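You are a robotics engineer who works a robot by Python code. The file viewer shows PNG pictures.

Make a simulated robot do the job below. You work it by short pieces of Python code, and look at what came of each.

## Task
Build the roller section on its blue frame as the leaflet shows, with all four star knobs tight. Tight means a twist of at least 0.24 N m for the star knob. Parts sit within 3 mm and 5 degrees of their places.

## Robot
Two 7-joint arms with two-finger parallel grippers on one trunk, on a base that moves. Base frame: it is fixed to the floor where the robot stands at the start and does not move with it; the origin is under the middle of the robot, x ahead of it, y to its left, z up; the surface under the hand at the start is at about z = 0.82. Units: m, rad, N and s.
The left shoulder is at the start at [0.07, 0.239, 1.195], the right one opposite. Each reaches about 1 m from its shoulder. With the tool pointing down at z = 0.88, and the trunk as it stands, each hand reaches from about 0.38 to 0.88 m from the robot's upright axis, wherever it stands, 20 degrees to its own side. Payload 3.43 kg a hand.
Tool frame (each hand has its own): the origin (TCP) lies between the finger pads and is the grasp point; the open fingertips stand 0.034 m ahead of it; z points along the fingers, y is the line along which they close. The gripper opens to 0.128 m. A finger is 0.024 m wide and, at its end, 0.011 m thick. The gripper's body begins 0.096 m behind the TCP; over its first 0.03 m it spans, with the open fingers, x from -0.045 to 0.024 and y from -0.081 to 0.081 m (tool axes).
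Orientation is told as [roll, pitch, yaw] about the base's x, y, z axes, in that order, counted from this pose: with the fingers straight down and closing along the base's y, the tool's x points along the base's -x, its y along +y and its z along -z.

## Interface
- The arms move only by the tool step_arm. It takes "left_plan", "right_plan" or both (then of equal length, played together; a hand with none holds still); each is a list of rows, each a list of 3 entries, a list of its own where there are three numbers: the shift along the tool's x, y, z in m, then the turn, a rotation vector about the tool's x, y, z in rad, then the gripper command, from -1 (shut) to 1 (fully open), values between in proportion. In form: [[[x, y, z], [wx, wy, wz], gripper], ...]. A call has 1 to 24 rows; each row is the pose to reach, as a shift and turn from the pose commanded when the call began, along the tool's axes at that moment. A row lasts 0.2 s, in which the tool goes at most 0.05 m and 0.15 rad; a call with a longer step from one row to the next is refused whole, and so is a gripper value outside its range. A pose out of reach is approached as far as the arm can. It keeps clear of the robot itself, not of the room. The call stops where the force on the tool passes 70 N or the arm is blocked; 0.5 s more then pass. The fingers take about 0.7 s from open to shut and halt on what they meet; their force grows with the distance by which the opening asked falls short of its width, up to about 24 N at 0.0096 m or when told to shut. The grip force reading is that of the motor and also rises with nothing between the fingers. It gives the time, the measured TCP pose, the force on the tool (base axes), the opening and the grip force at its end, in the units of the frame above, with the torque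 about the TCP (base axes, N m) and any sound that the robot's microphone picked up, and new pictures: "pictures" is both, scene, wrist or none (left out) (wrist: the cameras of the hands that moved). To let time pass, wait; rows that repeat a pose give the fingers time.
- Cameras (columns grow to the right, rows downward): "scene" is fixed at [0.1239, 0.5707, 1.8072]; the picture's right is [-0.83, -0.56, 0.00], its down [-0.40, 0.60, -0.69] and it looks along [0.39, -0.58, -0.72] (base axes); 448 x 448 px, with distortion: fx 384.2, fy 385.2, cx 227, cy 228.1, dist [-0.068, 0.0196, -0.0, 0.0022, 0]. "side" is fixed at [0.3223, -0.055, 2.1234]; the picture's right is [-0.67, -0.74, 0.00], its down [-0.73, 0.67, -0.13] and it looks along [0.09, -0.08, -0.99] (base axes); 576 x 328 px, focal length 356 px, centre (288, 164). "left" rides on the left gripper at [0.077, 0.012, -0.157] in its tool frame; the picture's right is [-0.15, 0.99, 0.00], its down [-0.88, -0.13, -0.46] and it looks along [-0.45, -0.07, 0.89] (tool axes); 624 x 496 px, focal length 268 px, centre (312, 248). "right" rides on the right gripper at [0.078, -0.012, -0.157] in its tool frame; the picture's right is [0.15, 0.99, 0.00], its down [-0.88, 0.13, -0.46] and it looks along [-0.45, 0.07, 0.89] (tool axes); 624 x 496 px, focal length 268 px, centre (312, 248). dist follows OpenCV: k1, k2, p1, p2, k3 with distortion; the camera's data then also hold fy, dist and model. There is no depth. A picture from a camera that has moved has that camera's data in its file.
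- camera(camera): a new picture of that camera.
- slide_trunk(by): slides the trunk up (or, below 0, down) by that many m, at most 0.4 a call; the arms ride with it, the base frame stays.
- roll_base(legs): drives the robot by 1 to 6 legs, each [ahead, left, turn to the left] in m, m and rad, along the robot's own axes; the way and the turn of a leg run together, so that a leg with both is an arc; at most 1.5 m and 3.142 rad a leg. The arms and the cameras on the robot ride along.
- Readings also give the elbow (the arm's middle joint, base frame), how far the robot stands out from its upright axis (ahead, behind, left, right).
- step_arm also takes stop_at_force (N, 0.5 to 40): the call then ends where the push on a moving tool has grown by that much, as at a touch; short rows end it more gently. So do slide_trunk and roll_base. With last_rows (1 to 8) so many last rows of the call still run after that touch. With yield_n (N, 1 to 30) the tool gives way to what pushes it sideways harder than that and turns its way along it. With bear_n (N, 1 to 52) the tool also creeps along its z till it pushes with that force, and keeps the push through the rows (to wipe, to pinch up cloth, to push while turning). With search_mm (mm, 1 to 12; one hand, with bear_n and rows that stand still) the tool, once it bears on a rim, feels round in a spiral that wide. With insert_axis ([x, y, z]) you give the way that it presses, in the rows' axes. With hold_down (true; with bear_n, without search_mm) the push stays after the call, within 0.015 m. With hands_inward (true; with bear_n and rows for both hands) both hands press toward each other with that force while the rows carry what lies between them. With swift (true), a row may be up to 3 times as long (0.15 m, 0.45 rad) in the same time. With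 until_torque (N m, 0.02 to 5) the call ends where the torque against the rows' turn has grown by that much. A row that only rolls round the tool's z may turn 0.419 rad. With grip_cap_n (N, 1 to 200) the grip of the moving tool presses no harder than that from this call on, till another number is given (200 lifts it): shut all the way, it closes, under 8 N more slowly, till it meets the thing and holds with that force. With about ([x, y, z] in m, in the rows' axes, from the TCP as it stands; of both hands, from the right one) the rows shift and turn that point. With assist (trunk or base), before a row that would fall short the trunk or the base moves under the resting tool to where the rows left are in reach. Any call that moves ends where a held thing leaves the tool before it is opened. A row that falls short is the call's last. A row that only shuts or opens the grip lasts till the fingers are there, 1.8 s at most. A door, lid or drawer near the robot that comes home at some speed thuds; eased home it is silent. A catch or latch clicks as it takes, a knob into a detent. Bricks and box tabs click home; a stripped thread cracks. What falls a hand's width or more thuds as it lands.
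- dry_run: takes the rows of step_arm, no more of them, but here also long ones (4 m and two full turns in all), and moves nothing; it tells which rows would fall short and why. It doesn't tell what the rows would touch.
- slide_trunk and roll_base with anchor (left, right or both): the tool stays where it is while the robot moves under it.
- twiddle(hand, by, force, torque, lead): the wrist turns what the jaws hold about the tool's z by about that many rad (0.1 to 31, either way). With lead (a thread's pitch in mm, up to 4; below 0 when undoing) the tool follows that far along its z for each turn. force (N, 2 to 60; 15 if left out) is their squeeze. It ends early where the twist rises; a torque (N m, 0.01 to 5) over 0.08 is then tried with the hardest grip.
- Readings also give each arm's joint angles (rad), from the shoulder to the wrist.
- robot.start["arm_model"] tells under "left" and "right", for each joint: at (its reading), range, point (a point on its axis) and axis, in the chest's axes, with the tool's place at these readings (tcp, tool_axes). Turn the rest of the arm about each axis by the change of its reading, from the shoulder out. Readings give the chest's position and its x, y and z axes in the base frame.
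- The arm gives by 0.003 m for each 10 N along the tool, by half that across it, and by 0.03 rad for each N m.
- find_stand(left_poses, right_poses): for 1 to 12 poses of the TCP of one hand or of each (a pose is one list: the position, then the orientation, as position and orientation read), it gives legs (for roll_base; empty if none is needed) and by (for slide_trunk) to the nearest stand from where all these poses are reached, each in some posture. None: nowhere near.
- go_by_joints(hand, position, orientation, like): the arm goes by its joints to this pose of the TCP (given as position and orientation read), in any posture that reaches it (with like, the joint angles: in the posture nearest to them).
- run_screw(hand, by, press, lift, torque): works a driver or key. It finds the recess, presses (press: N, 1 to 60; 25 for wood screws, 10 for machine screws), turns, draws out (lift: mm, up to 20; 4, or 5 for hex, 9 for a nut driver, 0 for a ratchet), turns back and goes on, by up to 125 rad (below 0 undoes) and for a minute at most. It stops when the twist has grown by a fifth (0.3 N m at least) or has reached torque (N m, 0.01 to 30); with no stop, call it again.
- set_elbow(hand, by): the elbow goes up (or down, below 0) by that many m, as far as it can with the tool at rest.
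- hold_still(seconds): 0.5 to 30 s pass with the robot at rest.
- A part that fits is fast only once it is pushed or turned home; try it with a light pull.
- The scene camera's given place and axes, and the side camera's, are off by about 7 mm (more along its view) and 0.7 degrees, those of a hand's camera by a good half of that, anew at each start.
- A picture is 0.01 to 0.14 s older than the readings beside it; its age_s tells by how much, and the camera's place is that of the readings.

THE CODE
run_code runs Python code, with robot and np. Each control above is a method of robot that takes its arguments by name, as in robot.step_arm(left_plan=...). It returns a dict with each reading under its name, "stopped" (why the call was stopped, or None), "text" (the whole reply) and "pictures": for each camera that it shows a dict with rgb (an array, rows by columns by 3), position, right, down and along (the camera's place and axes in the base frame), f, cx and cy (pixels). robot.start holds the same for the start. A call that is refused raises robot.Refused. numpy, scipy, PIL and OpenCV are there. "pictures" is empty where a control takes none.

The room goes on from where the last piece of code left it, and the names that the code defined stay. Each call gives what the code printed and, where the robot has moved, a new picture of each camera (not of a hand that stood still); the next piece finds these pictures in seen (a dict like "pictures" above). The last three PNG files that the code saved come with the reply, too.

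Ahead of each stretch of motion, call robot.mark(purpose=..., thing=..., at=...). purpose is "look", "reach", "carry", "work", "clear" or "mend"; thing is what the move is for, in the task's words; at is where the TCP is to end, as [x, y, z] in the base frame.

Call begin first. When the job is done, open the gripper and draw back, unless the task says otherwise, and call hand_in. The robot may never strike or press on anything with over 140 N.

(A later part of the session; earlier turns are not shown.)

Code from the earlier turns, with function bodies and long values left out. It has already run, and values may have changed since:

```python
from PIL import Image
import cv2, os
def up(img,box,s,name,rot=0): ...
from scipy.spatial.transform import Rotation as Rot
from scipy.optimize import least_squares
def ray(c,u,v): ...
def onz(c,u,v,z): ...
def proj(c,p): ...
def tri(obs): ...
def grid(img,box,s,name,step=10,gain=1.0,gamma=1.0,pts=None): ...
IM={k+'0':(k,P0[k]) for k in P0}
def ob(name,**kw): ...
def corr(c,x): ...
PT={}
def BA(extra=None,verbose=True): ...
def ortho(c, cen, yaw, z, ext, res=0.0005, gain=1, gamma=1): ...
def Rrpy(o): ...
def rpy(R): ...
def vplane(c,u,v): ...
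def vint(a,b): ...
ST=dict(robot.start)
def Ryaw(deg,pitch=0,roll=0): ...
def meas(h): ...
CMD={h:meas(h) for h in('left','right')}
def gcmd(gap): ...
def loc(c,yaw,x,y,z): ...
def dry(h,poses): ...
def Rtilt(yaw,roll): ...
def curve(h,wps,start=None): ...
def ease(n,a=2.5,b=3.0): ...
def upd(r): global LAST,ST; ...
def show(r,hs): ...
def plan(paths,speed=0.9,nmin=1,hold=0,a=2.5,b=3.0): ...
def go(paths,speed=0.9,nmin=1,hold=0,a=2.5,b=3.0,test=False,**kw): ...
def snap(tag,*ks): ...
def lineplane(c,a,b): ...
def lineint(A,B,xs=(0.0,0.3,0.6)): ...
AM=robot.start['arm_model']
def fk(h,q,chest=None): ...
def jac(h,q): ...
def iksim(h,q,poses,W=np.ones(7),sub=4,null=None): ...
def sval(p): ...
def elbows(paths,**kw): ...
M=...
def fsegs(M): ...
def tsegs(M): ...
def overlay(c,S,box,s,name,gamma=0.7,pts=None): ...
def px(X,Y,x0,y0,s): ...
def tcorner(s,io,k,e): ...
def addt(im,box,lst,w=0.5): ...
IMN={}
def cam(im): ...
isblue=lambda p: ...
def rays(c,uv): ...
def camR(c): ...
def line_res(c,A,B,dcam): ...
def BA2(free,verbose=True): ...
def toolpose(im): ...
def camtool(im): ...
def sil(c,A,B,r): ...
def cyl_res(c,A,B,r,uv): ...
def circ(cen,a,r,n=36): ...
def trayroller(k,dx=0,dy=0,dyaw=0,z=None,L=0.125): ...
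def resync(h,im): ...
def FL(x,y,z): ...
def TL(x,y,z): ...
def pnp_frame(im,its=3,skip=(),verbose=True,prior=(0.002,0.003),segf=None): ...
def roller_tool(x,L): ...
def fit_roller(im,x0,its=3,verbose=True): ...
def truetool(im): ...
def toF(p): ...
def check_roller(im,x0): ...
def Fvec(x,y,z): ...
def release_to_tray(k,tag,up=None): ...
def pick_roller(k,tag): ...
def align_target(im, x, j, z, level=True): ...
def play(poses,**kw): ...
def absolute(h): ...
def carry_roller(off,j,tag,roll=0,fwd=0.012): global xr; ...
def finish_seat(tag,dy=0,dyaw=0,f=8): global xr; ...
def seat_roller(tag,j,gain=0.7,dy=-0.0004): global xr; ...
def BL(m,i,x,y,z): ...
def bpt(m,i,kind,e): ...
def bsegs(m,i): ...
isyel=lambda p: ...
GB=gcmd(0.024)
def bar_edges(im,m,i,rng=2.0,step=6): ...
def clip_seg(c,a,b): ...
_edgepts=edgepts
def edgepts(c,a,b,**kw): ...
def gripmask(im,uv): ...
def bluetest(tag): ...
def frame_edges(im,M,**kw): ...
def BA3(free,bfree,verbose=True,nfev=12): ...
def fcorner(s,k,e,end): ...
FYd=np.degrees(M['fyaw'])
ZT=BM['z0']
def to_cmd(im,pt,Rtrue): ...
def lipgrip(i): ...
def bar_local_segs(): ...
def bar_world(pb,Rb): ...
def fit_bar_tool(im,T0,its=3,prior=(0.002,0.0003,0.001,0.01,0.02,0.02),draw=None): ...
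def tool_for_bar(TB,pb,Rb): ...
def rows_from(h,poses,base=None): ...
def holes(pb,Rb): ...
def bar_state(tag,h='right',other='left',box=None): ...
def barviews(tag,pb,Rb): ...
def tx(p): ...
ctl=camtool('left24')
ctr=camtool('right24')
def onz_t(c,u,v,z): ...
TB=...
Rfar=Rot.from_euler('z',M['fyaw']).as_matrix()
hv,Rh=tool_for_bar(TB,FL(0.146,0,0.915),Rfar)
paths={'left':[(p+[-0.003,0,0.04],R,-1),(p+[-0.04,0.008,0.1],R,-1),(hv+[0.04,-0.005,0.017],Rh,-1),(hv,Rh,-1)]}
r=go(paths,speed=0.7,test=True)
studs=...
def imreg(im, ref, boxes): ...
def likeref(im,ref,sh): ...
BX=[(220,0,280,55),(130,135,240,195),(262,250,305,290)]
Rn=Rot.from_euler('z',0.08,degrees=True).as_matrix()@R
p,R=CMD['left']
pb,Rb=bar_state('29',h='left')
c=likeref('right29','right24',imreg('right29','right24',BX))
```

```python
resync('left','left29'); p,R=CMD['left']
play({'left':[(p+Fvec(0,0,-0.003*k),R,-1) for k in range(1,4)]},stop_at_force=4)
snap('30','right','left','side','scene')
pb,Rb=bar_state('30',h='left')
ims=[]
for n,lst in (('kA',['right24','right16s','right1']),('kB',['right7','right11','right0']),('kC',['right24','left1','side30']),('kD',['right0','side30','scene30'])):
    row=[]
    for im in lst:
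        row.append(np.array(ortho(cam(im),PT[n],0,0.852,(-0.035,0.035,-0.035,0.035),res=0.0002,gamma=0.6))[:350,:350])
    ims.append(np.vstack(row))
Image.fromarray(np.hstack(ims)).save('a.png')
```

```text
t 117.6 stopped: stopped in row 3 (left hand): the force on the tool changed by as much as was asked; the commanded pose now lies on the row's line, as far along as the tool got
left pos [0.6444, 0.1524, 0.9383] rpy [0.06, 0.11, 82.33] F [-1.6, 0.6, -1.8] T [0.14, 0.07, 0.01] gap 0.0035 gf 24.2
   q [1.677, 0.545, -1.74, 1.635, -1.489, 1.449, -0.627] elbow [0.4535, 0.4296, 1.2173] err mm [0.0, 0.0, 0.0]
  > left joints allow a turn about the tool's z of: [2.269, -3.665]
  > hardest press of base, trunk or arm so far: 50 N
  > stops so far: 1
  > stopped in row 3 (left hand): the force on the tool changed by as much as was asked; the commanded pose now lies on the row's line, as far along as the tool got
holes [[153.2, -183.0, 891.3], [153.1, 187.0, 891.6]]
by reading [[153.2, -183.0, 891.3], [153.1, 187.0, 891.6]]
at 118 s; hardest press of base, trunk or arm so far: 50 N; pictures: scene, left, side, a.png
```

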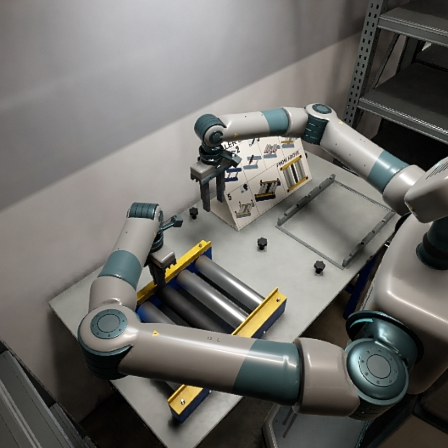

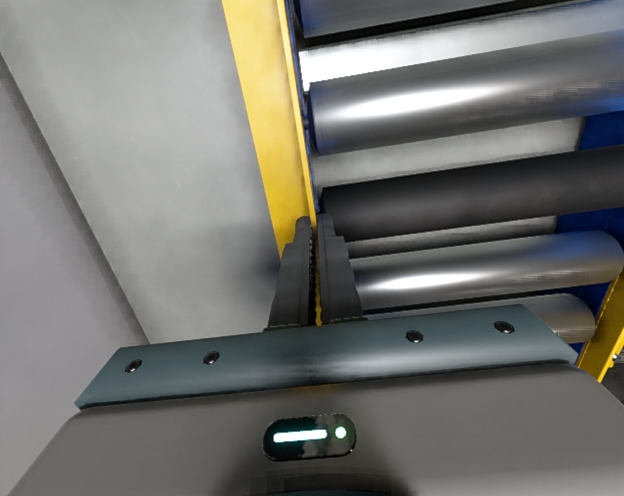

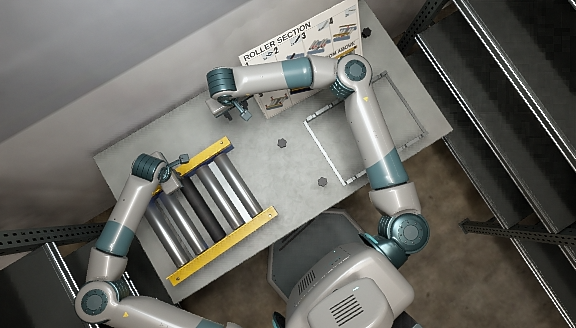

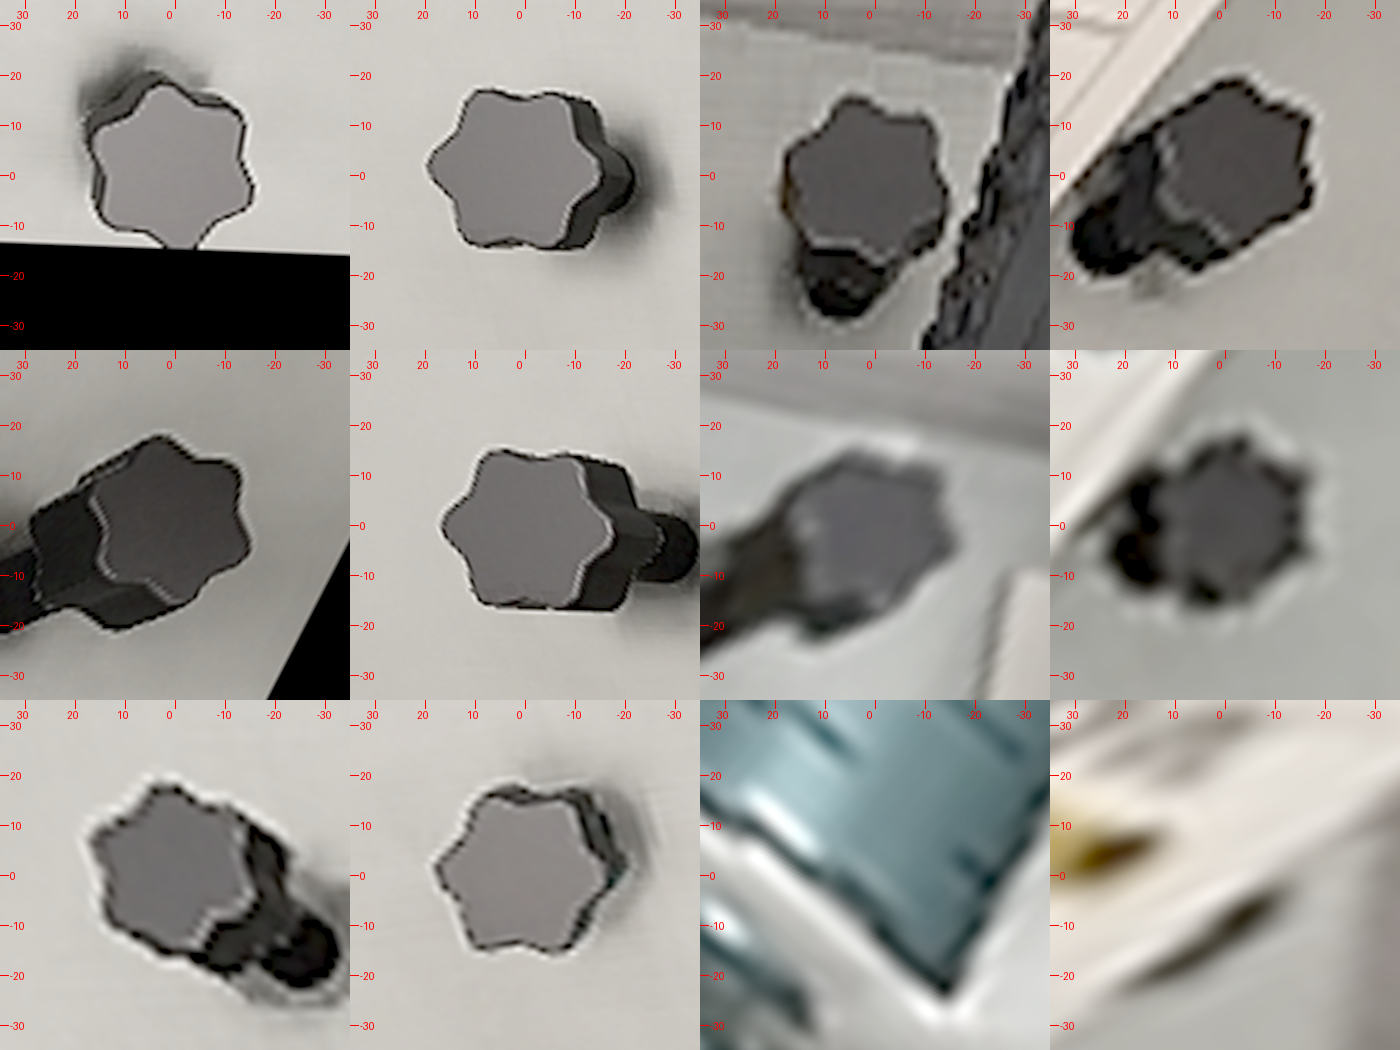

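```python
TLc=tri([(cam('side2'),*px(162,394,215,0,7)),(cam('scene2'),*px(193,390,180,95,7)),(cam('left0'),44,368.5)]); print(TLc)
TRc=tri([(cam('scene2'),*px(777,84,180,95,7)),(cam('right0'),30,321)]); print(TRc)
BRc=tri([(cam('scene2'),*px(925,585,180,95,7)),(cam('side2'),*px(1044,468,215,0,7)),(cam('right0'),*px(307,372,105,100,6)),(cam('right2'),*px(222,474,250,190,4))]); print(BRc)
BLc=tri([(cam('scene2'),*px(406,954,180,95,7)),(cam('side2'),*px(370,833,215,0,7)),(cam('right24'),248.3,142.5),(cam('right2'),*px(277,1129,480,60,4))]); print(BLc)
BL0=BLc[0]; eu=BRc[0]-BL0; ev=TLc[0]-BL0; print(np.linalg.norm(eu),np.linalg.norm(ev),BL0+eu+ev)
uu,vv=np.meshgrid(np.linspace(0,1,85),np.linspace(0,1,61)); LEAF=BL0+uu.reshape(-1,1)*eu+vv.reshape(-1,1)*ev
def seg_d(Pp,a,b):
    t=np.clip((Pp-a)@(b-a)/((b-a)@(b-a)),0,1); return np.linalg.norm(Pp-a-np.outer(t,b-a),axis=1).min()
BOXES=[((-0.045,-0.063,-0.150),(0.026,0.063,-0.094)),((-0.042,-0.042,-0.2),(0.042,0.042,-0.15)),((0.02,-0.035,-0.19),(0.105,0.035,-0.14)),((-0.012,-0.045,-0.094),(0.012,0.045,0.034))]
WALL=0.862
def clear(h,poses,q0=None):
    q0=q0 if q0 is not None else ST[h+'_joint angles']
    qs=iksim(h,q0,poses); out=[]
    for q,(p,R,g) in zip(qs,poses):
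        pf,_,pts,ax=fk(h,q); pts=pts+(p-pf); w=p-R[:,2]*0.236
        fore=seg_d(LEAF,pts[3],w)-0.038
        barrel=seg_d(LEAF,w-ax[5]*0.02,w+ax[5]*0.02)-0.042
        Lp=(LEAF-p)@R; hand=min(np.linalg.norm(np.maximum(np.maximum(np.array(lo)-Lp,Lp-np.array(hi)),0),axis=1).min() for lo,hi in BOXES)
        cs=np.array([[x,y,z] for lo,hi in BOXES[::2] for x in(lo[0],hi[0]) for y in(lo[1],hi[1]) for z in(lo[2],hi[2])])@R.T+p
        wall=WALL-max(max(tx(c) for c in cs),tx(w)+0.048)
        out.append([fore,barrel,hand,wall,sval(pts[3])])
    out=np.array(out); print('fore,barrel,hand,wall min mm',np.round(out[:,:4].min(0)*1000),'end',np.round(out[-1,:4]*1000),'elbow s',np.round([out[:,4].min(),out[:,4].max()],3),'q',np.round(qs[-1],2),'elbow',np.round(pts[3],3))
    return qs[-1]
KN={'A':(np.array([0.5052,-0.195]),8),'B':(np.array([0.3044,-0.2085]),29),'C':(np.array([0.7872,-0.1867]),11),'D':(np.array([0.607,-0.7165]),-3)}
ZK=0.852
resync('right','right24'); absolute('right')
gC=np.array([*KN['C'][0],ZK-0.014+0.034]); RCk=Ryaw(-10.5); GK=gcmd(0.05)
for dy in(0,0.01,0.02):
    paths={'right':[(gC+[-0.05,0.02+dy,0.08],RCk,GK),(gC+[-0.005,dy,0.032],RCk,GK),(gC,RCk,GK)]}
    clear('right',plan(paths,speed=0.3)['right'])
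```

```text
(array([ 0.76197147, -0.25125131,  1.07964211]), [array([0.4, 0.1]), array([-0.8,  0.1]), array([-1.6, -0.2])])
(array([ 0.66309762, -0.6528951 ,  1.08340487]), [array([-0.1, -0.6]), array([ 1.7, -1.5])])
(array([ 0.52080055, -0.62826941,  0.817548  ]), [array([0., 0.]), array([-0.4, -0. ]), array([-0.7, -0.5]), array([ 0.1, -0. ])])
(array([ 0.61344442, -0.21684738,  0.81962923]), [array([ 0.3, -0.5]), array([-0.8,  0.6]), array([-0.5, -0.5]), array([-1.4, -0.1])])
0.4217289442107365 0.3014143503160696 [ 0.66932759 -0.66267334  1.07756088]
fore,barrel,hand,wall min mm [18. 24.  3.  6.] end [18. 24. 18.  6.] elbow s [-0.318 -0.244] q [ 1.45  0.31 -1.51  0.87 -1.67  1.51 -2.4 ] elbow [ 0.486 -0.338  1.132]
fore,barrel,hand,wall min mm [18. 24. 11.  6.] end [18. 24. 18.  6.] elbow s [-0.318 -0.244] q [ 1.45  0.31 -1.51  0.87 -1.67  1.51 -2.4 ] elbow [ 0.486 -0.338  1.132]
fore,barrel,hand,wall min mm [18. 24. 16.  6.] end [18. 24. 18.  6.] elbow s [-0.318 -0.239] q [ 1.45  0.31 -1.51  0.87 -1.67  1.51 -2.4 ] elbow [ 0.486 -0.338  1.132]
at 118 s; hardest press of base, trunk or arm so far: 50 N; pictures: none, as the robot has not moved
```

```python
for uv in((210,283),(285,292),(345,299)):
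    pass
c=cam('right24'); e=edgepts(c,np.array([0.835,-0.22,0.817]),np.array([0.85,-0.14,0.817]),rng=6,step=4,thr=5); print([round(tx(onz(c,u,v,0.817)),4) for u,v in e])
ZG=ZK-0.010+0.034
gD=np.array([*KN['D'][0],ZG]); gB=np.array([*KN['B'][0],ZG])
resync('right','right30'); absolute('right'); resync('left','left30'); absolute('left')
p,R=CMD['left']
RD=Ryaw(57); RB=Ryaw(89)
nD=np.array([-0.22,-0.975,0])
hD=gD+nD*0.02+[-0.01,0,0.055]; hB=gB+[0,0,0.055]
paths={'right':[([0.56,-0.27,1.04],Ryaw(-80),GK),([0.49,-0.48,1.04],Ryaw(-160),GK),([0.49,-0.69,1.02],Ryaw(-240),GK),([0.555,-0.745,0.975],Ryaw(-290),GK),(hD,RD,GK)],
       'left':[(p+[0,0,0.04],R,GB),(p+[-0.04,-0.04,0.07],R,GB),([0.43,-0.07,1.0],RB,GK),(hB+[0.02,0.02,0.03],RB,GK),(hB,RB,GK)]}
ps=plan(paths,speed=0.97)
qD=clear('right',ps['right']); qB=clear('left',ps['left'])
clear('right',[(hD+(gD-hD)*t,RD,GK) for t in np.linspace(0,1,6)],qD)
r=go(paths,speed=0.97,test=True)
```

```text
[np.float64(0.8594), np.float64(0.8594), np.float64(0.8593), np.float64(0.8592), np.float64(0.8594), np.float64(0.8595), np.float64(0.8593), np.float64(0.8596), np.float64(0.8593)]
fore,barrel,hand,wall min mm [101.  85.  47.  70.] end [101.  85.  47.  70.] elbow s [-0.619 -0.321] q [ 1.52  1.14 -1.53  0.88 -1.58  1.56  1.88] elbow [ 0.277 -0.616  1.172]
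fore,barrel,hand,wall min mm [361. 343. 238. 191.] end [388. 380. 268. 458.] elbow s [0.162 0.507] q [ 1.75 -0.31 -1.72  1.89 -1.47  1.33  0.59] elbow [0.465 0.079 1.245]
fore,barrel,hand,wall min mm [51. 33. 12. 60.] end [51. 33. 12. 60.] elbow s [-0.555 -0.544] q [ 1.43  1.1  -1.54  0.88 -1.56  1.46  1.91] elbow [ 0.289 -0.607  1.15 ]
38 rows every row is in reach
at 118 s; hardest press of base, trunk or arm so far: 50 N; pictures: scene, side
```

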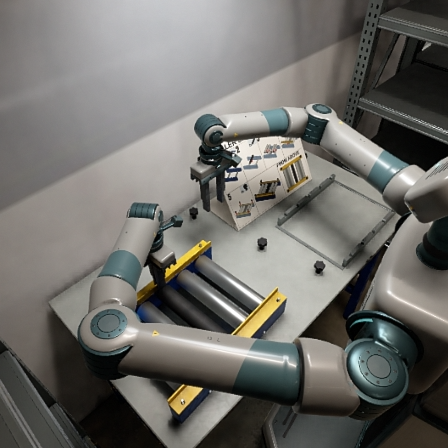

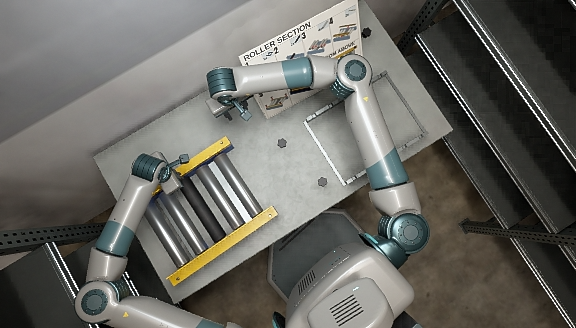

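```python
robot.mark(purpose='clear',thing='second yellow bar',at=(p+[0,0,0.05]).tolist())
play({'left':[(p,R,GB)]})
robot.mark(purpose='reach',thing='star knob',at=gB.tolist())
r=go(paths,speed=0.97)
snap('31','right','left','side','scene')
for h,t in(('left',hB),('right',hD)): print(toolpose(h+'31')[0]-t,np.degrees(rpy(toolpose(h+'31')[1])))
a=ortho(cam('left31'),KN['B'][0],0,ZK,(-0.04,0.04,-0.04,0.04),res=0.00015,gamma=0.6); b=ortho(cam('right31'),KN['D'][0],0,ZK,(-0.04,0.04,-0.04,0.04),res=0.00015,gamma=0.5)
Image.fromarray(np.hstack([a,b])).save('a.png')
```

```text
t 118.2 stopped: None
left pos [0.6448, 0.1519, 0.9385] rpy [-0.23, 0.52, 82.16] F [0.0, 0.4, -0.2] T [0.01, 0.0, 0.03] gap 0.0237 gf 0.1
   q [1.676, 0.548, -1.738, 1.639, -1.492, 1.442, -0.627] elbow [0.4532, 0.4347, 1.2133] err mm [-1.1, -1.0, 1.5]
  > left joints allow a turn about the tool's z of: [2.269, -3.665]
  > hardest press of base, trunk or arm so far: 50 N
  > stops so far: 1
t 123.8 stopped: None
right pos [0.488, -0.4775, 1.0413] rpy [-0.17, -0.11, -157.96] F [-0.4, 0.6, -1.1] T [-0.03, 0.03, 0.02] gap 0.0486 gf 0.2
   q [1.705, 1.323, -1.445, 1.958, -1.442, 1.792, 0.264] elbow [0.2041, -0.6482, 1.2047] err mm [-2.1, -2.8, 1.3]
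left pos [0.482, -0.0149, 1.0059] rpy [-0.17, 0.11, 86.75] F [-1.2, 0.8, -0.3] T [0.02, 0.01, -0.01] gap 0.0427 gf 0.0
   q [1.806, 0.278, -1.665, 1.977, -1.381, 1.452, 0.056] elbow [0.4788, 0.3256, 1.272] err mm [0.6, 0.3, 2.5]
  > left joints allow a turn about the tool's z of: [2.967, -3.665]
  > right joints allow a turn about the tool's z of: [2.618, -3.142]
  > hardest press of base, trunk or arm so far: 50 N
  > stops so far: 1
t 128.2 stopped: None
right pos [0.5921, -0.7374, 0.9308] rpy [0.06, 0.23, 57.01] F [0.3, -0.4, 1.3] T [0.01, -0.02, -0.02] gap 0.0486 gf 0.0
   q [1.459, 1.157, -1.429, 0.916, -1.635, 1.571, 1.901] elbow [0.2689, -0.6194, 1.1717] err mm [-0.5, -1.4, -0.2]
left pos [0.3033, -0.2081, 0.932] rpy [0.11, 0.23, 88.75] F [-0.8, -0.3, -1.5] T [0.0, 0.0, 0.02] gap 0.0499 gf 0.1
   q [1.731, -0.298, -1.73, 1.922, -1.501, 1.321, 0.611] elbow [0.4666, 0.0798, 1.2516] err mm [-1.1, 0.4, 1.0]
  > left joints allow a turn about the tool's z of: [3.491, -2.443]
  > right joints allow a turn about the tool's z of: [1.047, -4.887]
  > hardest press of base, trunk or arm so far: 50 N
  > stops so far: 1
[3.42428587e-04 9.10307908e-05 1.21940388e-03] [ 0.09605964  0.26913346 88.72172828]
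[-2.36306093e-03 -7.93844399e-04 -5.32815482e-05] [3.81720434e-02 1.19003158e-01 5.70707603e+01]
at 128 s; hardest press of base, trunk or arm so far: 50 N; pictures: scene, right, left, side, a.png
```

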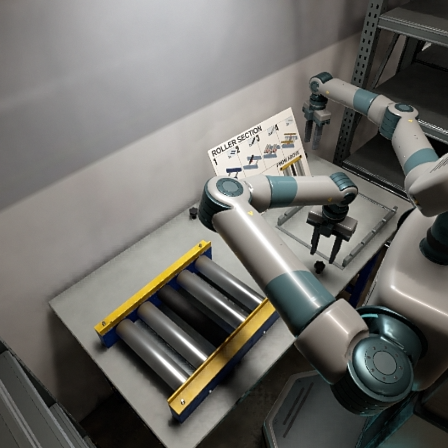

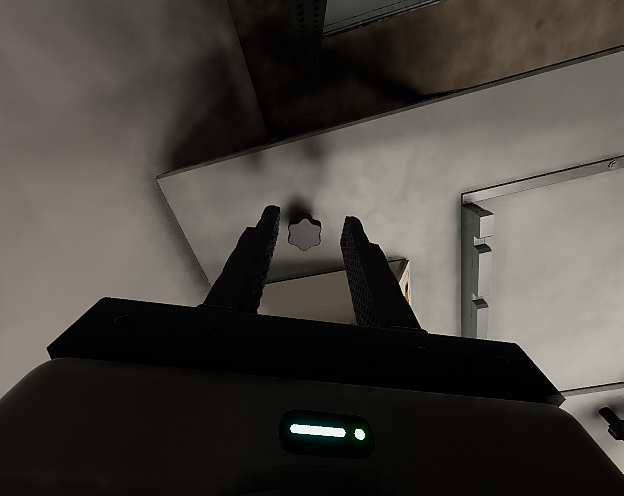

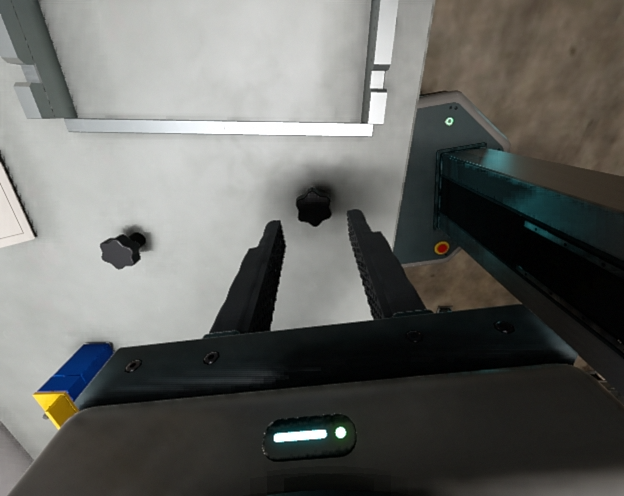

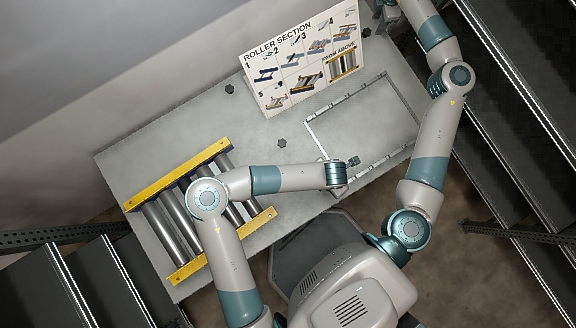

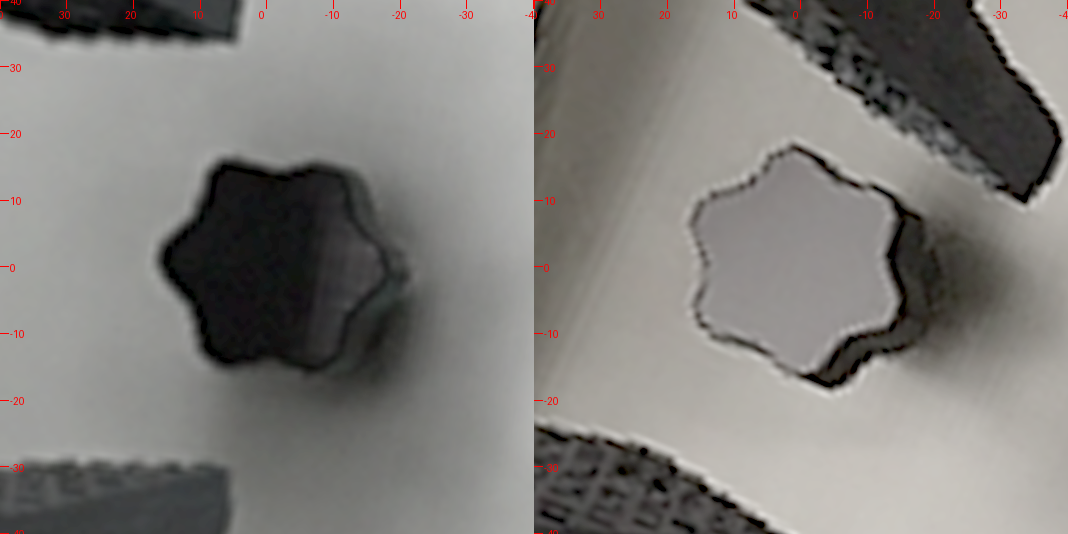

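```python
def star(cx,cy,phi,z,r0=0.0157,r1=0.0014,n=48):
    th=np.linspace(0,2*np.pi,n+1); r=r0+r1*np.cos(6*th)
    return np.c_[cx+r*np.cos(th+phi),cy+r*np.sin(th+phi),np.full(n+1,z)]
def fit_knob(c,cx,cy,phi,z,its=4,rng=2.5,sel=None,thr=8):
    x=np.array([cx,cy,phi,0.0157,0.0014])
    for it in range(its):
        Pp=star(x[0],x[1],x[2],z,x[3],x[4]); E=[]
        for i in range(48):
            if sel is not None and not sel(Pp[i]-[x[0],x[1],z]): continue
            E+=list(_edgepts(c,Pp[i],Pp[i+1],rng=rng if it<2 else 1.5,step=1,thr=thr,trim=0.0))
        W=np.array([onz_t(c,u,v,z) for u,v in E])
        def res(y):
            d=W[:,:2]-y[:2]; return np.concatenate([(np.hypot(*d.T)-y[3]-y[4]*np.cos(6*(np.arctan2(d[:,1],d[:,0])-y[2])))/0.0004,[(y[3]-0.0157)/0.0002,(y[4]-0.0014)/0.0002]])
        x=least_squares(res,x,loss='cauchy',x_scale=[1e-3,1e-3,.05,1e-3,1e-3]).x
    print('knob',np.round(x[:2],4),'phi',round(np.degrees(x[2]),1),np.round(x[3:]*1000,2),len(E))
    return x,np.array(E)
def starsegs(x,z): Pp=star(x[0],x[1],x[2],z,x[3],x[4]); return [(Pp[i],Pp[i+1]) for i in range(48)]
xB,eB=fit_knob(cam('left31'),KN['B'][0][0],KN['B'][0][1]-0.0013,np.radians(87),ZK)
xD,eD=fit_knob(cam('right31'),KN['D'][0][0]+0.0005,KN['D'][0][1],np.radians(62),ZK)
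a=overlay(cam('left31'),starsegs(xB,ZK),(255,175,375,275),8,'a.png',gamma=0.5,pts=eB)
b=overlay(cam('right31'),starsegs(xD,ZK),(255,185,375,285),8,'b.png',gamma=0.5,pts=eD)
for nm,c,pts in(('left',ctl,[(230.3,226.5),(238,252),(398.7,203),(398.7,230.5)]),('right',ctr,[(395.7,223),(387.3,249),(226,198.5),(226.3,226.5),(355,217),(348.7,243)])):
    print(nm,[np.round(onz_t(c,u,v,0.034)[:2]*1000,1).tolist() for u,v in pts])
```

```text
knob [ 0.3047 -0.2094] phi 87.2 [15.94  1.47] 93
knob [ 0.608  -0.7153] phi 62.4 [15.55  1.54] 86
left [[11.3, -63.9], [-11.3, -64.0], [11.5, 65.3], [-11.0, 65.3]]
right [[12.7, 62.6], [-9.8, 62.3], [13.3, -64.6], [-8.8, -64.4], [12.9, 31.0], [-9.0, 30.8]]
at 128 s; hardest press of base, trunk or arm so far: 50 N; pictures: a.png, b.png
```

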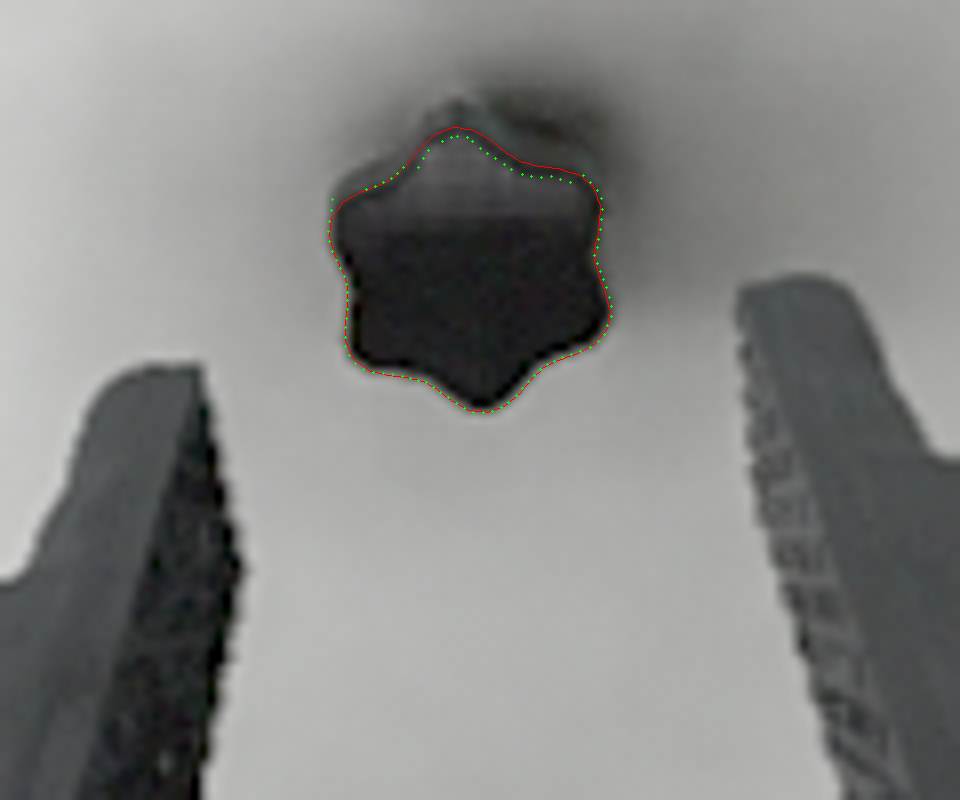

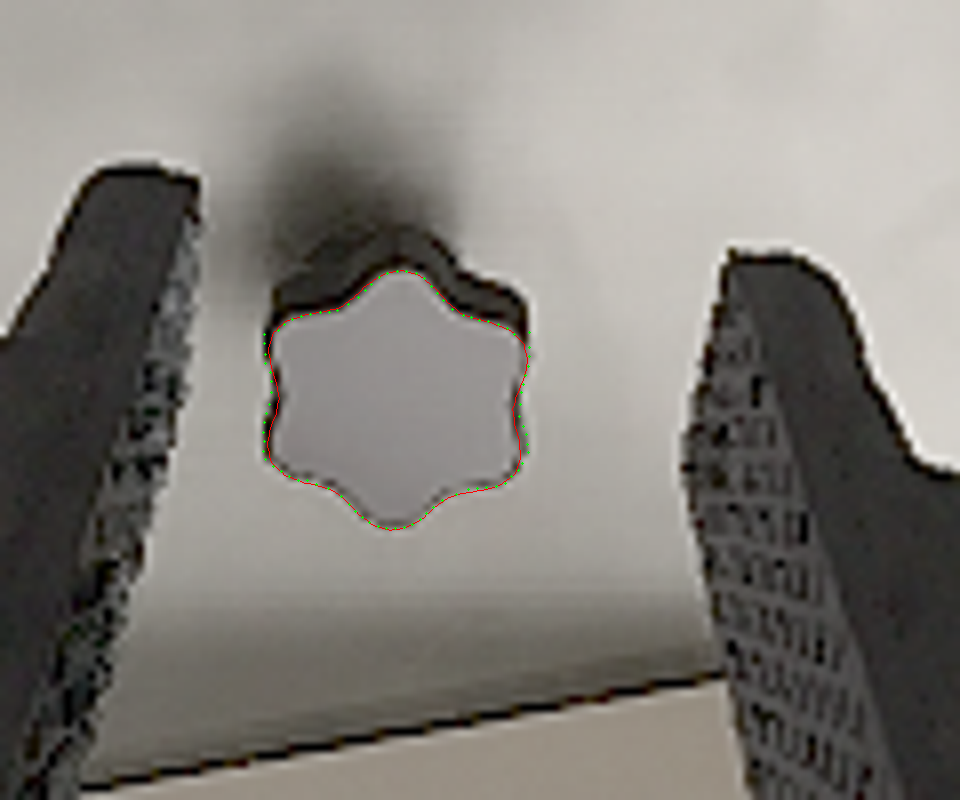

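```python
AX={'left':np.array([0.0006,0.0008,0.033]),'right':np.array([0.0013,-0.0007,0.035])}  # middle of the fingertips, in camera-based tool axes
def knob_grasp_pose(h,x,yaw):
    R=Ryaw(yaw); return np.array([x[0],x[1],ZK-0.010])-R@AX[h],R
def knob_in_tool(im,x0=None,z=None,phi=0,draw='a.png',fixz=False):
    h=IM[im][0]; c=camtool(im); z=z or AX[h][2]-0.010
    x0=AX[h][:2] if x0 is None else x0
    x,e=fit_knob(c,x0[0],x0[1],phi,z,rng=3,thr=6,sel=lambda d:abs(d[1])<0.0125)
    overlay(c,starsegs(x,z)+circ(np.array([*AX[h][:2],z]),np.array([0,0,1.]),0.001,8),(260,180,370,280),8,draw,gamma=0.45,pts=e)
    print('off the axis mm',np.round((x[:2]-AX[h][:2])*1000,1)); return x
g,Rg=knob_grasp_pose('left',xB,87.2)
resync('left','left31'); t,Rn=to_cmd('left31',g,Rg)
r=go({'left':[(t+[0,0,0.02],Rn,GK),(t,Rn,GK)]},nmin=5)
snap('32','left'); print(toolpose('left32')[0]-t)
xk=knob_in_tool('left32')
```

```text
t 129.6 stopped: None
left pos [0.3046, -0.2085, 0.8762] rpy [-0.17, -0.23, 87.43] F [0.7, 0.7, -0.2] T [0.0, 0.01, -0.04] gap 0.0499 gf 0.0
   q [1.651, -0.325, -1.838, 1.892, -1.595, 1.274, 0.597] elbow [0.4661, 0.0702, 1.2145] err mm [-0.9, 0.4, 1.2]
  > left joints allow a turn about the tool's z of: [3.491, -2.443]
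  > hardest press of base, trunk or arm so far: 50 N
  > stops so far: 1
[-2.09855281e-04  6.89620385e-05 -4.14630717e-04]
knob [-0.0008  0.0005] phi 0.2 [15.96  1.58] 64
off the axis mm [-1.4 -0.3]
at 130 s; hardest press of base, trunk or arm so far: 50 N; pictures: scene, left, side, a.png
```

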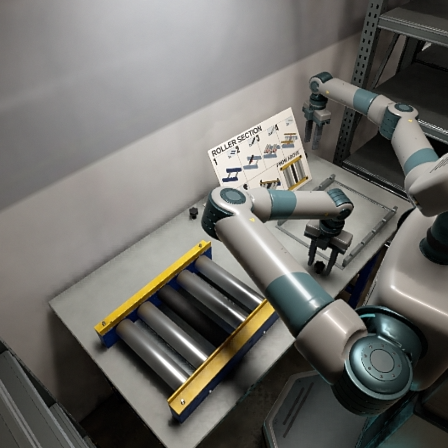

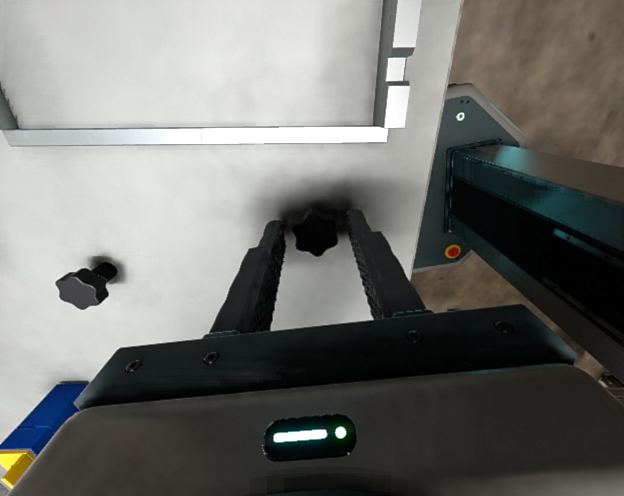

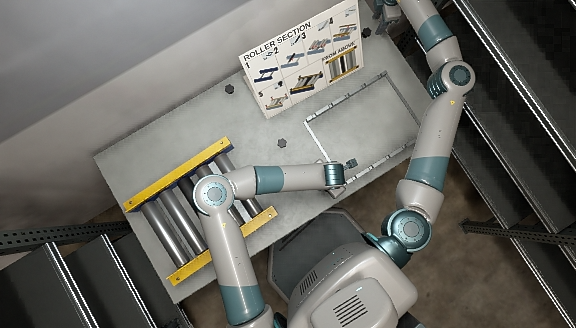

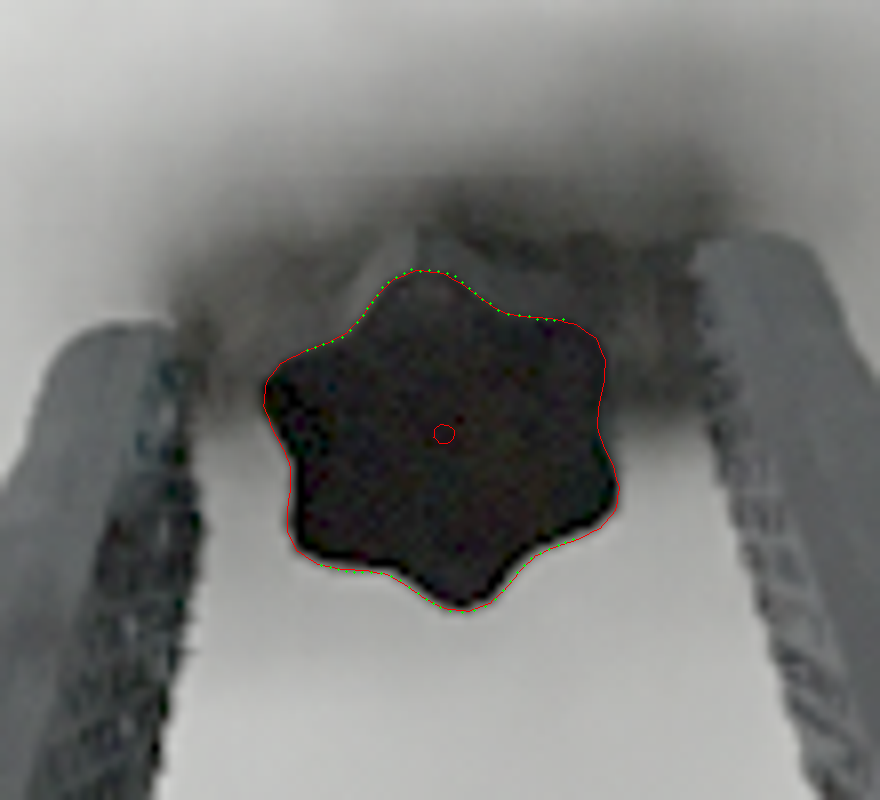

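```python
p,R=CMD['left']; t=p+R@np.array([-0.0008,0,0])
play({'left':[(t,R,gcmd(0.04)),(t,R,-1)]})
snap('33','left'); xk=knob_in_tool('left33')
th=np.linspace(0,np.pi/3,200); print('model across flats',2*((xk[3]+xk[4]*np.cos(6*th))*np.sin(th+np.pi/3)).max())
```

```text
t 130.6 stopped: None
left pos [0.3037, -0.2083, 0.8749] rpy [-0.06, -0.29, 87.43] F [-0.9, 0.0, 1.0] T [-0.01, 0.0, -0.02] gap 0.0312 gf 24.0
   q [1.649, -0.323, -1.838, 1.89, -1.592, 1.274, 0.593] elbow [0.4658, 0.0743, 1.2136] err mm [-1.9, -0.2, -0.1]
  > left joints allow a turn about the tool's z of: [3.491, -2.443]
  > hardest press of base, trunk or arm so far: 50 N
  > stops so far: 1
knob [-0.      0.0007] phi -0.1 [15.97  1.61] 57
off the axis mm [-0.6 -0.1]
model across flats 0.03160670604968383
at 131 s; hardest press of base, trunk or arm so far: 50 N; pictures: scene, left, side, a.png
```

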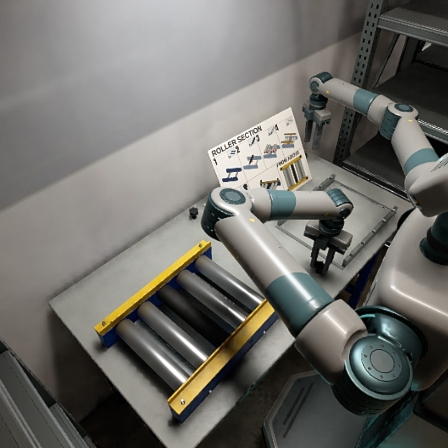

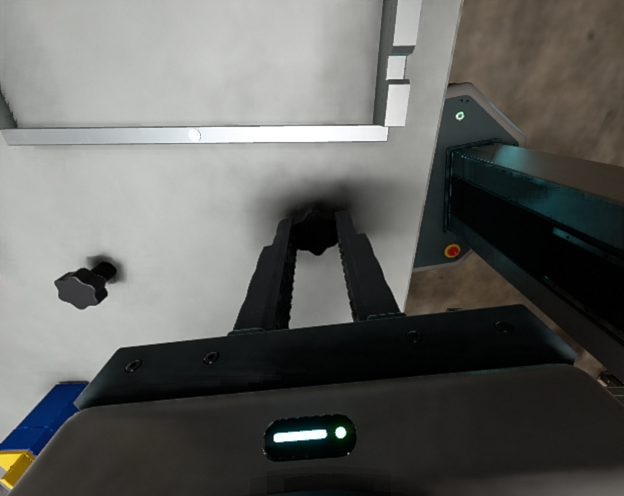

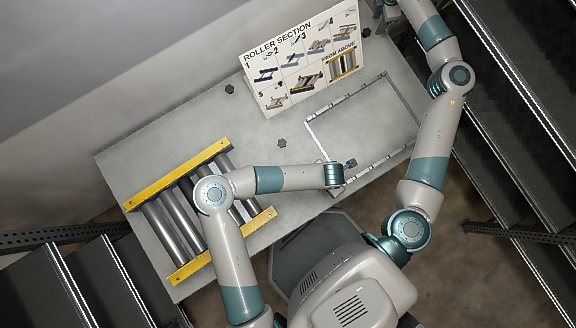

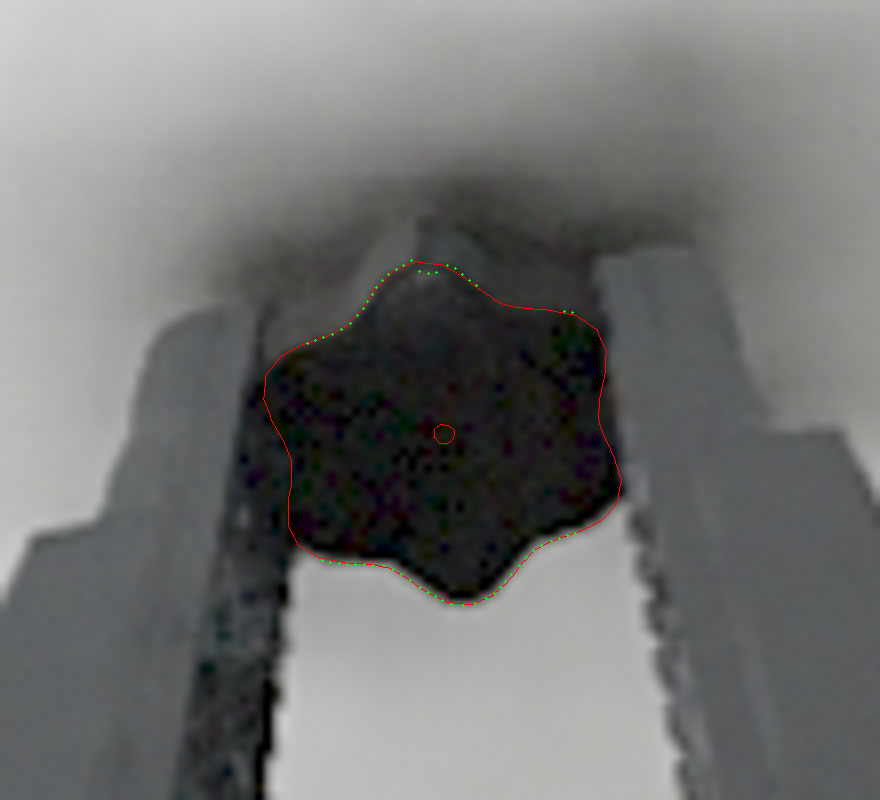

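```python
resync('left','left33'); absolute('left'); p,R=CMD['left']
KT=np.array([xk[0],xk[1],truetool('left33')[0][2]-ZT]); print('knob foot in tool',KT)
ZS=0.9045
def stud(s,e): return FL(s*0.152,e*0.185,ZS)
Rk=Ryaw(FYd+90); hv=stud(1,1)+[0,0,0.047]-Rk@KT; print(hv)
paths={'left':[(p+[0.003,0.003,0.05],R,-1),(p+[0.04,0.05,0.12],R,-1),([0.52,0.07,1.03],R,-1),(hv+[-0.035,-0.05,0.012],Rk,-1),(hv,Rk,-1)]}
ps=plan(paths); q=clear('left',ps['left'])
clear('left',[(hv-[0,0,z],Rk,-1) for z in(0.02,0.04,0.06)],q)
r=go(paths,test=True)
```

```text
knob foot in tool [-1.20494396e-05  7.29240532e-04  5.78768700e-02]
[0.69158295 0.33204701 1.00937687]
fore,barrel,hand,wall min mm [366. 355. 256. 178.] end [572. 555. 482. 178.] elbow s [0.155 0.571] q [ 1.73  0.76 -1.7   1.4  -1.45  1.57 -1.07] elbow [0.402 0.506 1.242]
fore,barrel,hand,wall min mm [559. 541. 472. 178.] end [559. 541. 472. 178.] elbow s [0.572 0.572] q [ 1.65  0.76 -1.73  1.41 -1.5   1.48 -1.06] elbow [0.404 0.507 1.214]
20 rows every row is in reach
at 131 s; hardest press of base, trunk or arm so far: 50 N; pictures: scene, side
```

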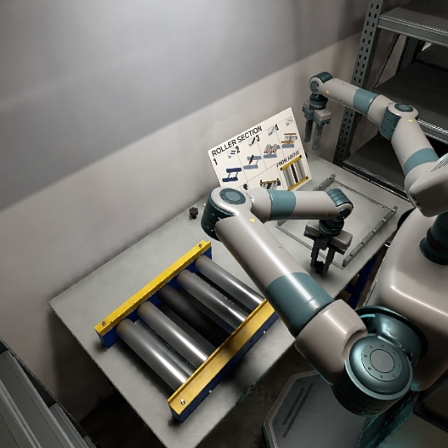

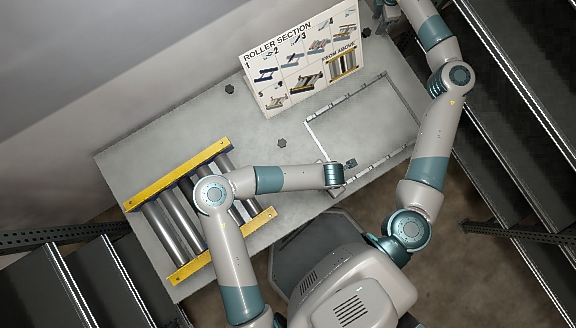

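```python
def sim_elbow(h,q,by):
    q=np.array(q,float); p,R,pts,_=fk(h,q); z1=pts[3][2]+by; lim=np.array(AM[h]['range'])
    for it in range(400):
        J,_,_=jac(h,q); n=np.linalg.svd(J)[2][-1]
        dz=(fk(h,q+n*1e-3)[2][3][2]-fk(h,q)[2][3][2])/1e-3; e=z1-fk(h,q)[2][3][2]
        if abs(e)<0.001 or abs(dz)<0.01: break
        q2=q+n*np.sign(dz*e)*0.01
        if (q2<lim[:,0]).any() or (q2>lim[:,1]).any(): break
        q=iksim(h,q2,[(p,R)],sub=2)[0]
    return q
def simpath(h,q,start,wps):
    f,L=curve(h,wps,start); return clear(h,[f(t) for t in np.linspace(0,1,max(8,int(L)+3))],q)
gA=np.array([*KN['A'][0],ZG]); pFL=stud(1,1)+[0,0,0.058]; pNL=stud(-1,1)+[0,0,0.058]
for where,by in(('none',0),('B',0.1),('B',0.18),('FL',0.1),('A',0.15),('A',0.2)):
    print('==',where,by); q=np.array(ST['left_joint angles'])
    if where=='B': q=sim_elbow('left',q,by); print(np.round(q,2),np.round(fk('left',q)[2][3],3))
    q=simpath('left',q,CMD['left'],paths['left']+[(pFL,Rk,-1)])
    if where=='FL': q=sim_elbow('left',q,by); print(np.round(q,2),np.round(fk('left',q)[2][3],3))
    q=simpath('left',q,(pFL,Rk),[(pFL+[0,0,0.05],Rk,1),(gA+[0,0,0.1],Ryaw(68),1),(gA,Ryaw(68),1)])
    if where=='A': q=sim_elbow('left',q,by); print(np.round(q,2),np.round(fk('left',q)[2][3],3))
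    q=simpath('left',q,(gA,Ryaw(68)),[(gA+[0,0,0.12],Ryaw(68),1),(pNL+[0,0,0.05],Rk,1),(pNL,Rk,1)])
```

```text
== none 0
fore,barrel,hand,wall min mm [362. 350. 256. 178.] end [562. 544. 474. 179.] elbow s [0.154 0.573] q [ 1.67  0.76 -1.72  1.41 -1.49  1.5  -1.06] elbow [0.403 0.508 1.22 ]
fore,barrel,hand,wall min mm [205. 184.  68. 179.] end [205. 184.  68. 259.] elbow s [0.222 0.573] q [ 1.56 -0.16 -1.78  1.46 -1.56  1.36 -0.34] elbow [0.489 0.135 1.182]
fore,barrel,hand,wall min mm [205. 184.  68. 259.] end [683. 678. 588. 483.] elbow s [0.222 0.672] q [ 1.74  1.36 -1.75  2.41 -1.55  1.54 -0.66] elbow [0.193 0.648 1.209]
== B 0.1
[ 1.88 -0.4  -1.98  1.89 -1.43  0.98  0.57] [0.438 0.04  1.298]
fore,barrel,hand,wall min mm [370. 350. 256. 178.] end [562. 543. 474. 179.] elbow s [0.12  0.562] q [ 1.83  0.73 -2.01  1.41 -1.33  1.34 -1.09] elbow [0.404 0.497 1.267]
fore,barrel,hand,wall min mm [205. 184.  68. 179.] end [205. 184.  68. 259.] elbow s [0.203 0.562] q [ 1.72 -0.21 -1.97  1.46 -1.36  1.16 -0.36] elbow [0.481 0.117 1.24 ]
fore,barrel,hand,wall min mm [205. 184.  68. 259.] end [683. 678. 588. 483.] elbow s [0.203 0.669] q [ 2.12  1.32 -2.18  2.41 -1.54  1.43 -0.67] elbow [0.193 0.645 1.246]
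== B 0.18
[ 1.88 -0.4  -1.98  1.89 -1.43  0.98  0.57] [0.438 0.04  1.298]
fore,barrel,hand,wall min mm [370. 350. 256. 178.] end [562. 543. 474. 179.] elbow s [0.12  0.562] q [ 1.83  0.73 -2.01  1.41 -1.33  1.34 -1.09] elbow [0.404 0.497 1.267]
fore,barrel,hand,wall min mm [205. 184.  68. 179.] end [205. 184.  68. 259.] elbow s [0.203 0.562] q [ 1.72 -0.21 -1.97  1.46 -1.36  1.16 -0.36] elbow [0.481 0.117 1.24 ]
fore,barrel,hand,wall min mm [205. 184.  68. 259.] end [683. 678. 588. 483.] elbow s [0.203 0.669] q [ 2.12  1.32 -2.18  2.41 -1.54  1.43 -0.67] elbow [0.193 0.645 1.246]
== FL 0.1
fore,barrel,hand,wall min mm [362. 350. 256. 178.] end [562. 544. 474. 179.] elbow s [0.154 0.573] q [ 1.67  0.76 -1.72  1.41 -1.49  1.5  -1.06] elbow [0.403 0.508 1.22 ]
[ 2.    0.64 -2.34  1.41 -1.12  1.16 -1.16] [0.408 0.471 1.32 ]
fore,barrel,hand,wall min mm [205. 185.  68. 179.] end [205. 185.  68. 259.] elbow s [0.163 0.537] q [ 1.89 -0.3  -2.2   1.46 -1.09  0.93 -0.45] elbow [0.457 0.082 1.3  ]
fore,barrel,hand,wall min mm [205. 185.  68. 259.] end [683. 678. 588. 483.] elbow s [0.163 0.659] q [ 2.43  1.23 -2.57  2.41 -1.52  1.27 -0.67] elbow [0.196 0.634 1.296]
== A 0.15
fore,barrel,hand,wall min mm [362. 350. 256. 178.] end [562. 544. 474. 179.] elbow s [0.154 0.573] q [ 1.67  0.76 -1.72  1.41 -1.49  1.5  -1.06] elbow [0.403 0.508 1.22 ]
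fore,barrel,hand,wall min mm [205. 184.  68. 179.] end [205. 184.  68. 259.] elbow s [0.222 0.573] q [ 1.56 -0.16 -1.78  1.46 -1.56  1.36 -0.34] elbow [0.489 0.135 1.182]
[ 1.99 -0.38 -2.34  1.46 -0.87  0.8  -0.57] [0.434 0.053 1.331]
fore,barrel,hand,wall min mm [205. 185.  68. 259.] end [683. 678. 588. 483.] elbow s [0.131 0.659] q [ 2.43  1.23 -2.57  2.41 -1.52  1.27 -0.67] elbow [0.196 0.634 1.296]
== A 0.2
fore,barrel,hand,wall min mm [362. 350. 256. 178.] end [562. 544. 474. 179.] elbow s [0.154 0.573] q [ 1.67  0.76 -1.72  1.41 -1.49  1.5  -1.06] elbow [0.403 0.508 1.22 ]
fore,barrel,hand,wall min mm [205. 184.  68. 179.] end [205. 184.  68. 259.] elbow s [0.222 0.573] q [ 1.56 -0.16 -1.78  1.46 -1.56  1.36 -0.34] elbow [0.489 0.135 1.182]
[ 2.01 -0.4  -2.36  1.46 -0.82  0.78 -0.6 ] [0.429 0.047 1.336]
fore,barrel,hand,wall min mm [205. 186.  68. 259.] end [683. 678. 588. 483.] elbow s [0.124 0.659] q [ 2.43  1.23 -2.57  2.41 -1.52  1.27 -0.67] elbow [0.196 0.634 1.296]
at 131 s; hardest press of base, trunk or arm so far: 50 N; pictures: none, as the robot has not moved
```

```python
robot.mark(purpose='carry',thing='star knob',at=(stud(1,1)-Rk@KT).tolist())
r=go(paths,speed=0.9,a=3,b=4)
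snap('34','left','side'); print('elbow s',sval(ST['left_elbow']),ST['chest position'])
def assembly():
    S=[]
    for s in(-1,1):
        S+=bar_world(FL(s*0.146,0,M['fz']),Rot.from_euler('z',M['fyaw']+(0 if s>0 else np.pi)).as_matrix())
        for e in(-1,1): S+=circ(stud(s,e),np.array([0,0,1.]),0.0034,12)+circ(FL(s*0.152,e*0.185,M['fz']+0.003),np.array([0,0,1.]),0.004,12)
    return S
overlay(cam('left34'),assembly(),(250,130,380,270),7,'a.png',gamma=0.8)
```

```text
t 135.3 stopped: None
left pos [0.6908, 0.3318, 1.009] rpy [-0.06, -0.23, 82.1] F [0.5, 0.6, -0.1] T [0.02, 0.04, -0.01] gap 0.0312 gf 24.0
   q [1.723, 0.768, -1.674, 1.428, -1.47, 1.587, -1.051] elbow [0.4012, 0.5117, 1.2401] err mm [-0.8, -0.2, -0.4]
  > left joints allow a turn about the tool's z of: [1.92, -4.014]
  > hardest press of base, trunk or arm so far: 50 N
  > stops so far: 1
elbow s 0.5760195000000001 [0.0045, -0.0029, 1.1908]
at 135 s; hardest press of base, trunk or arm so far: 50 N; pictures: scene, left, side, a.png
```

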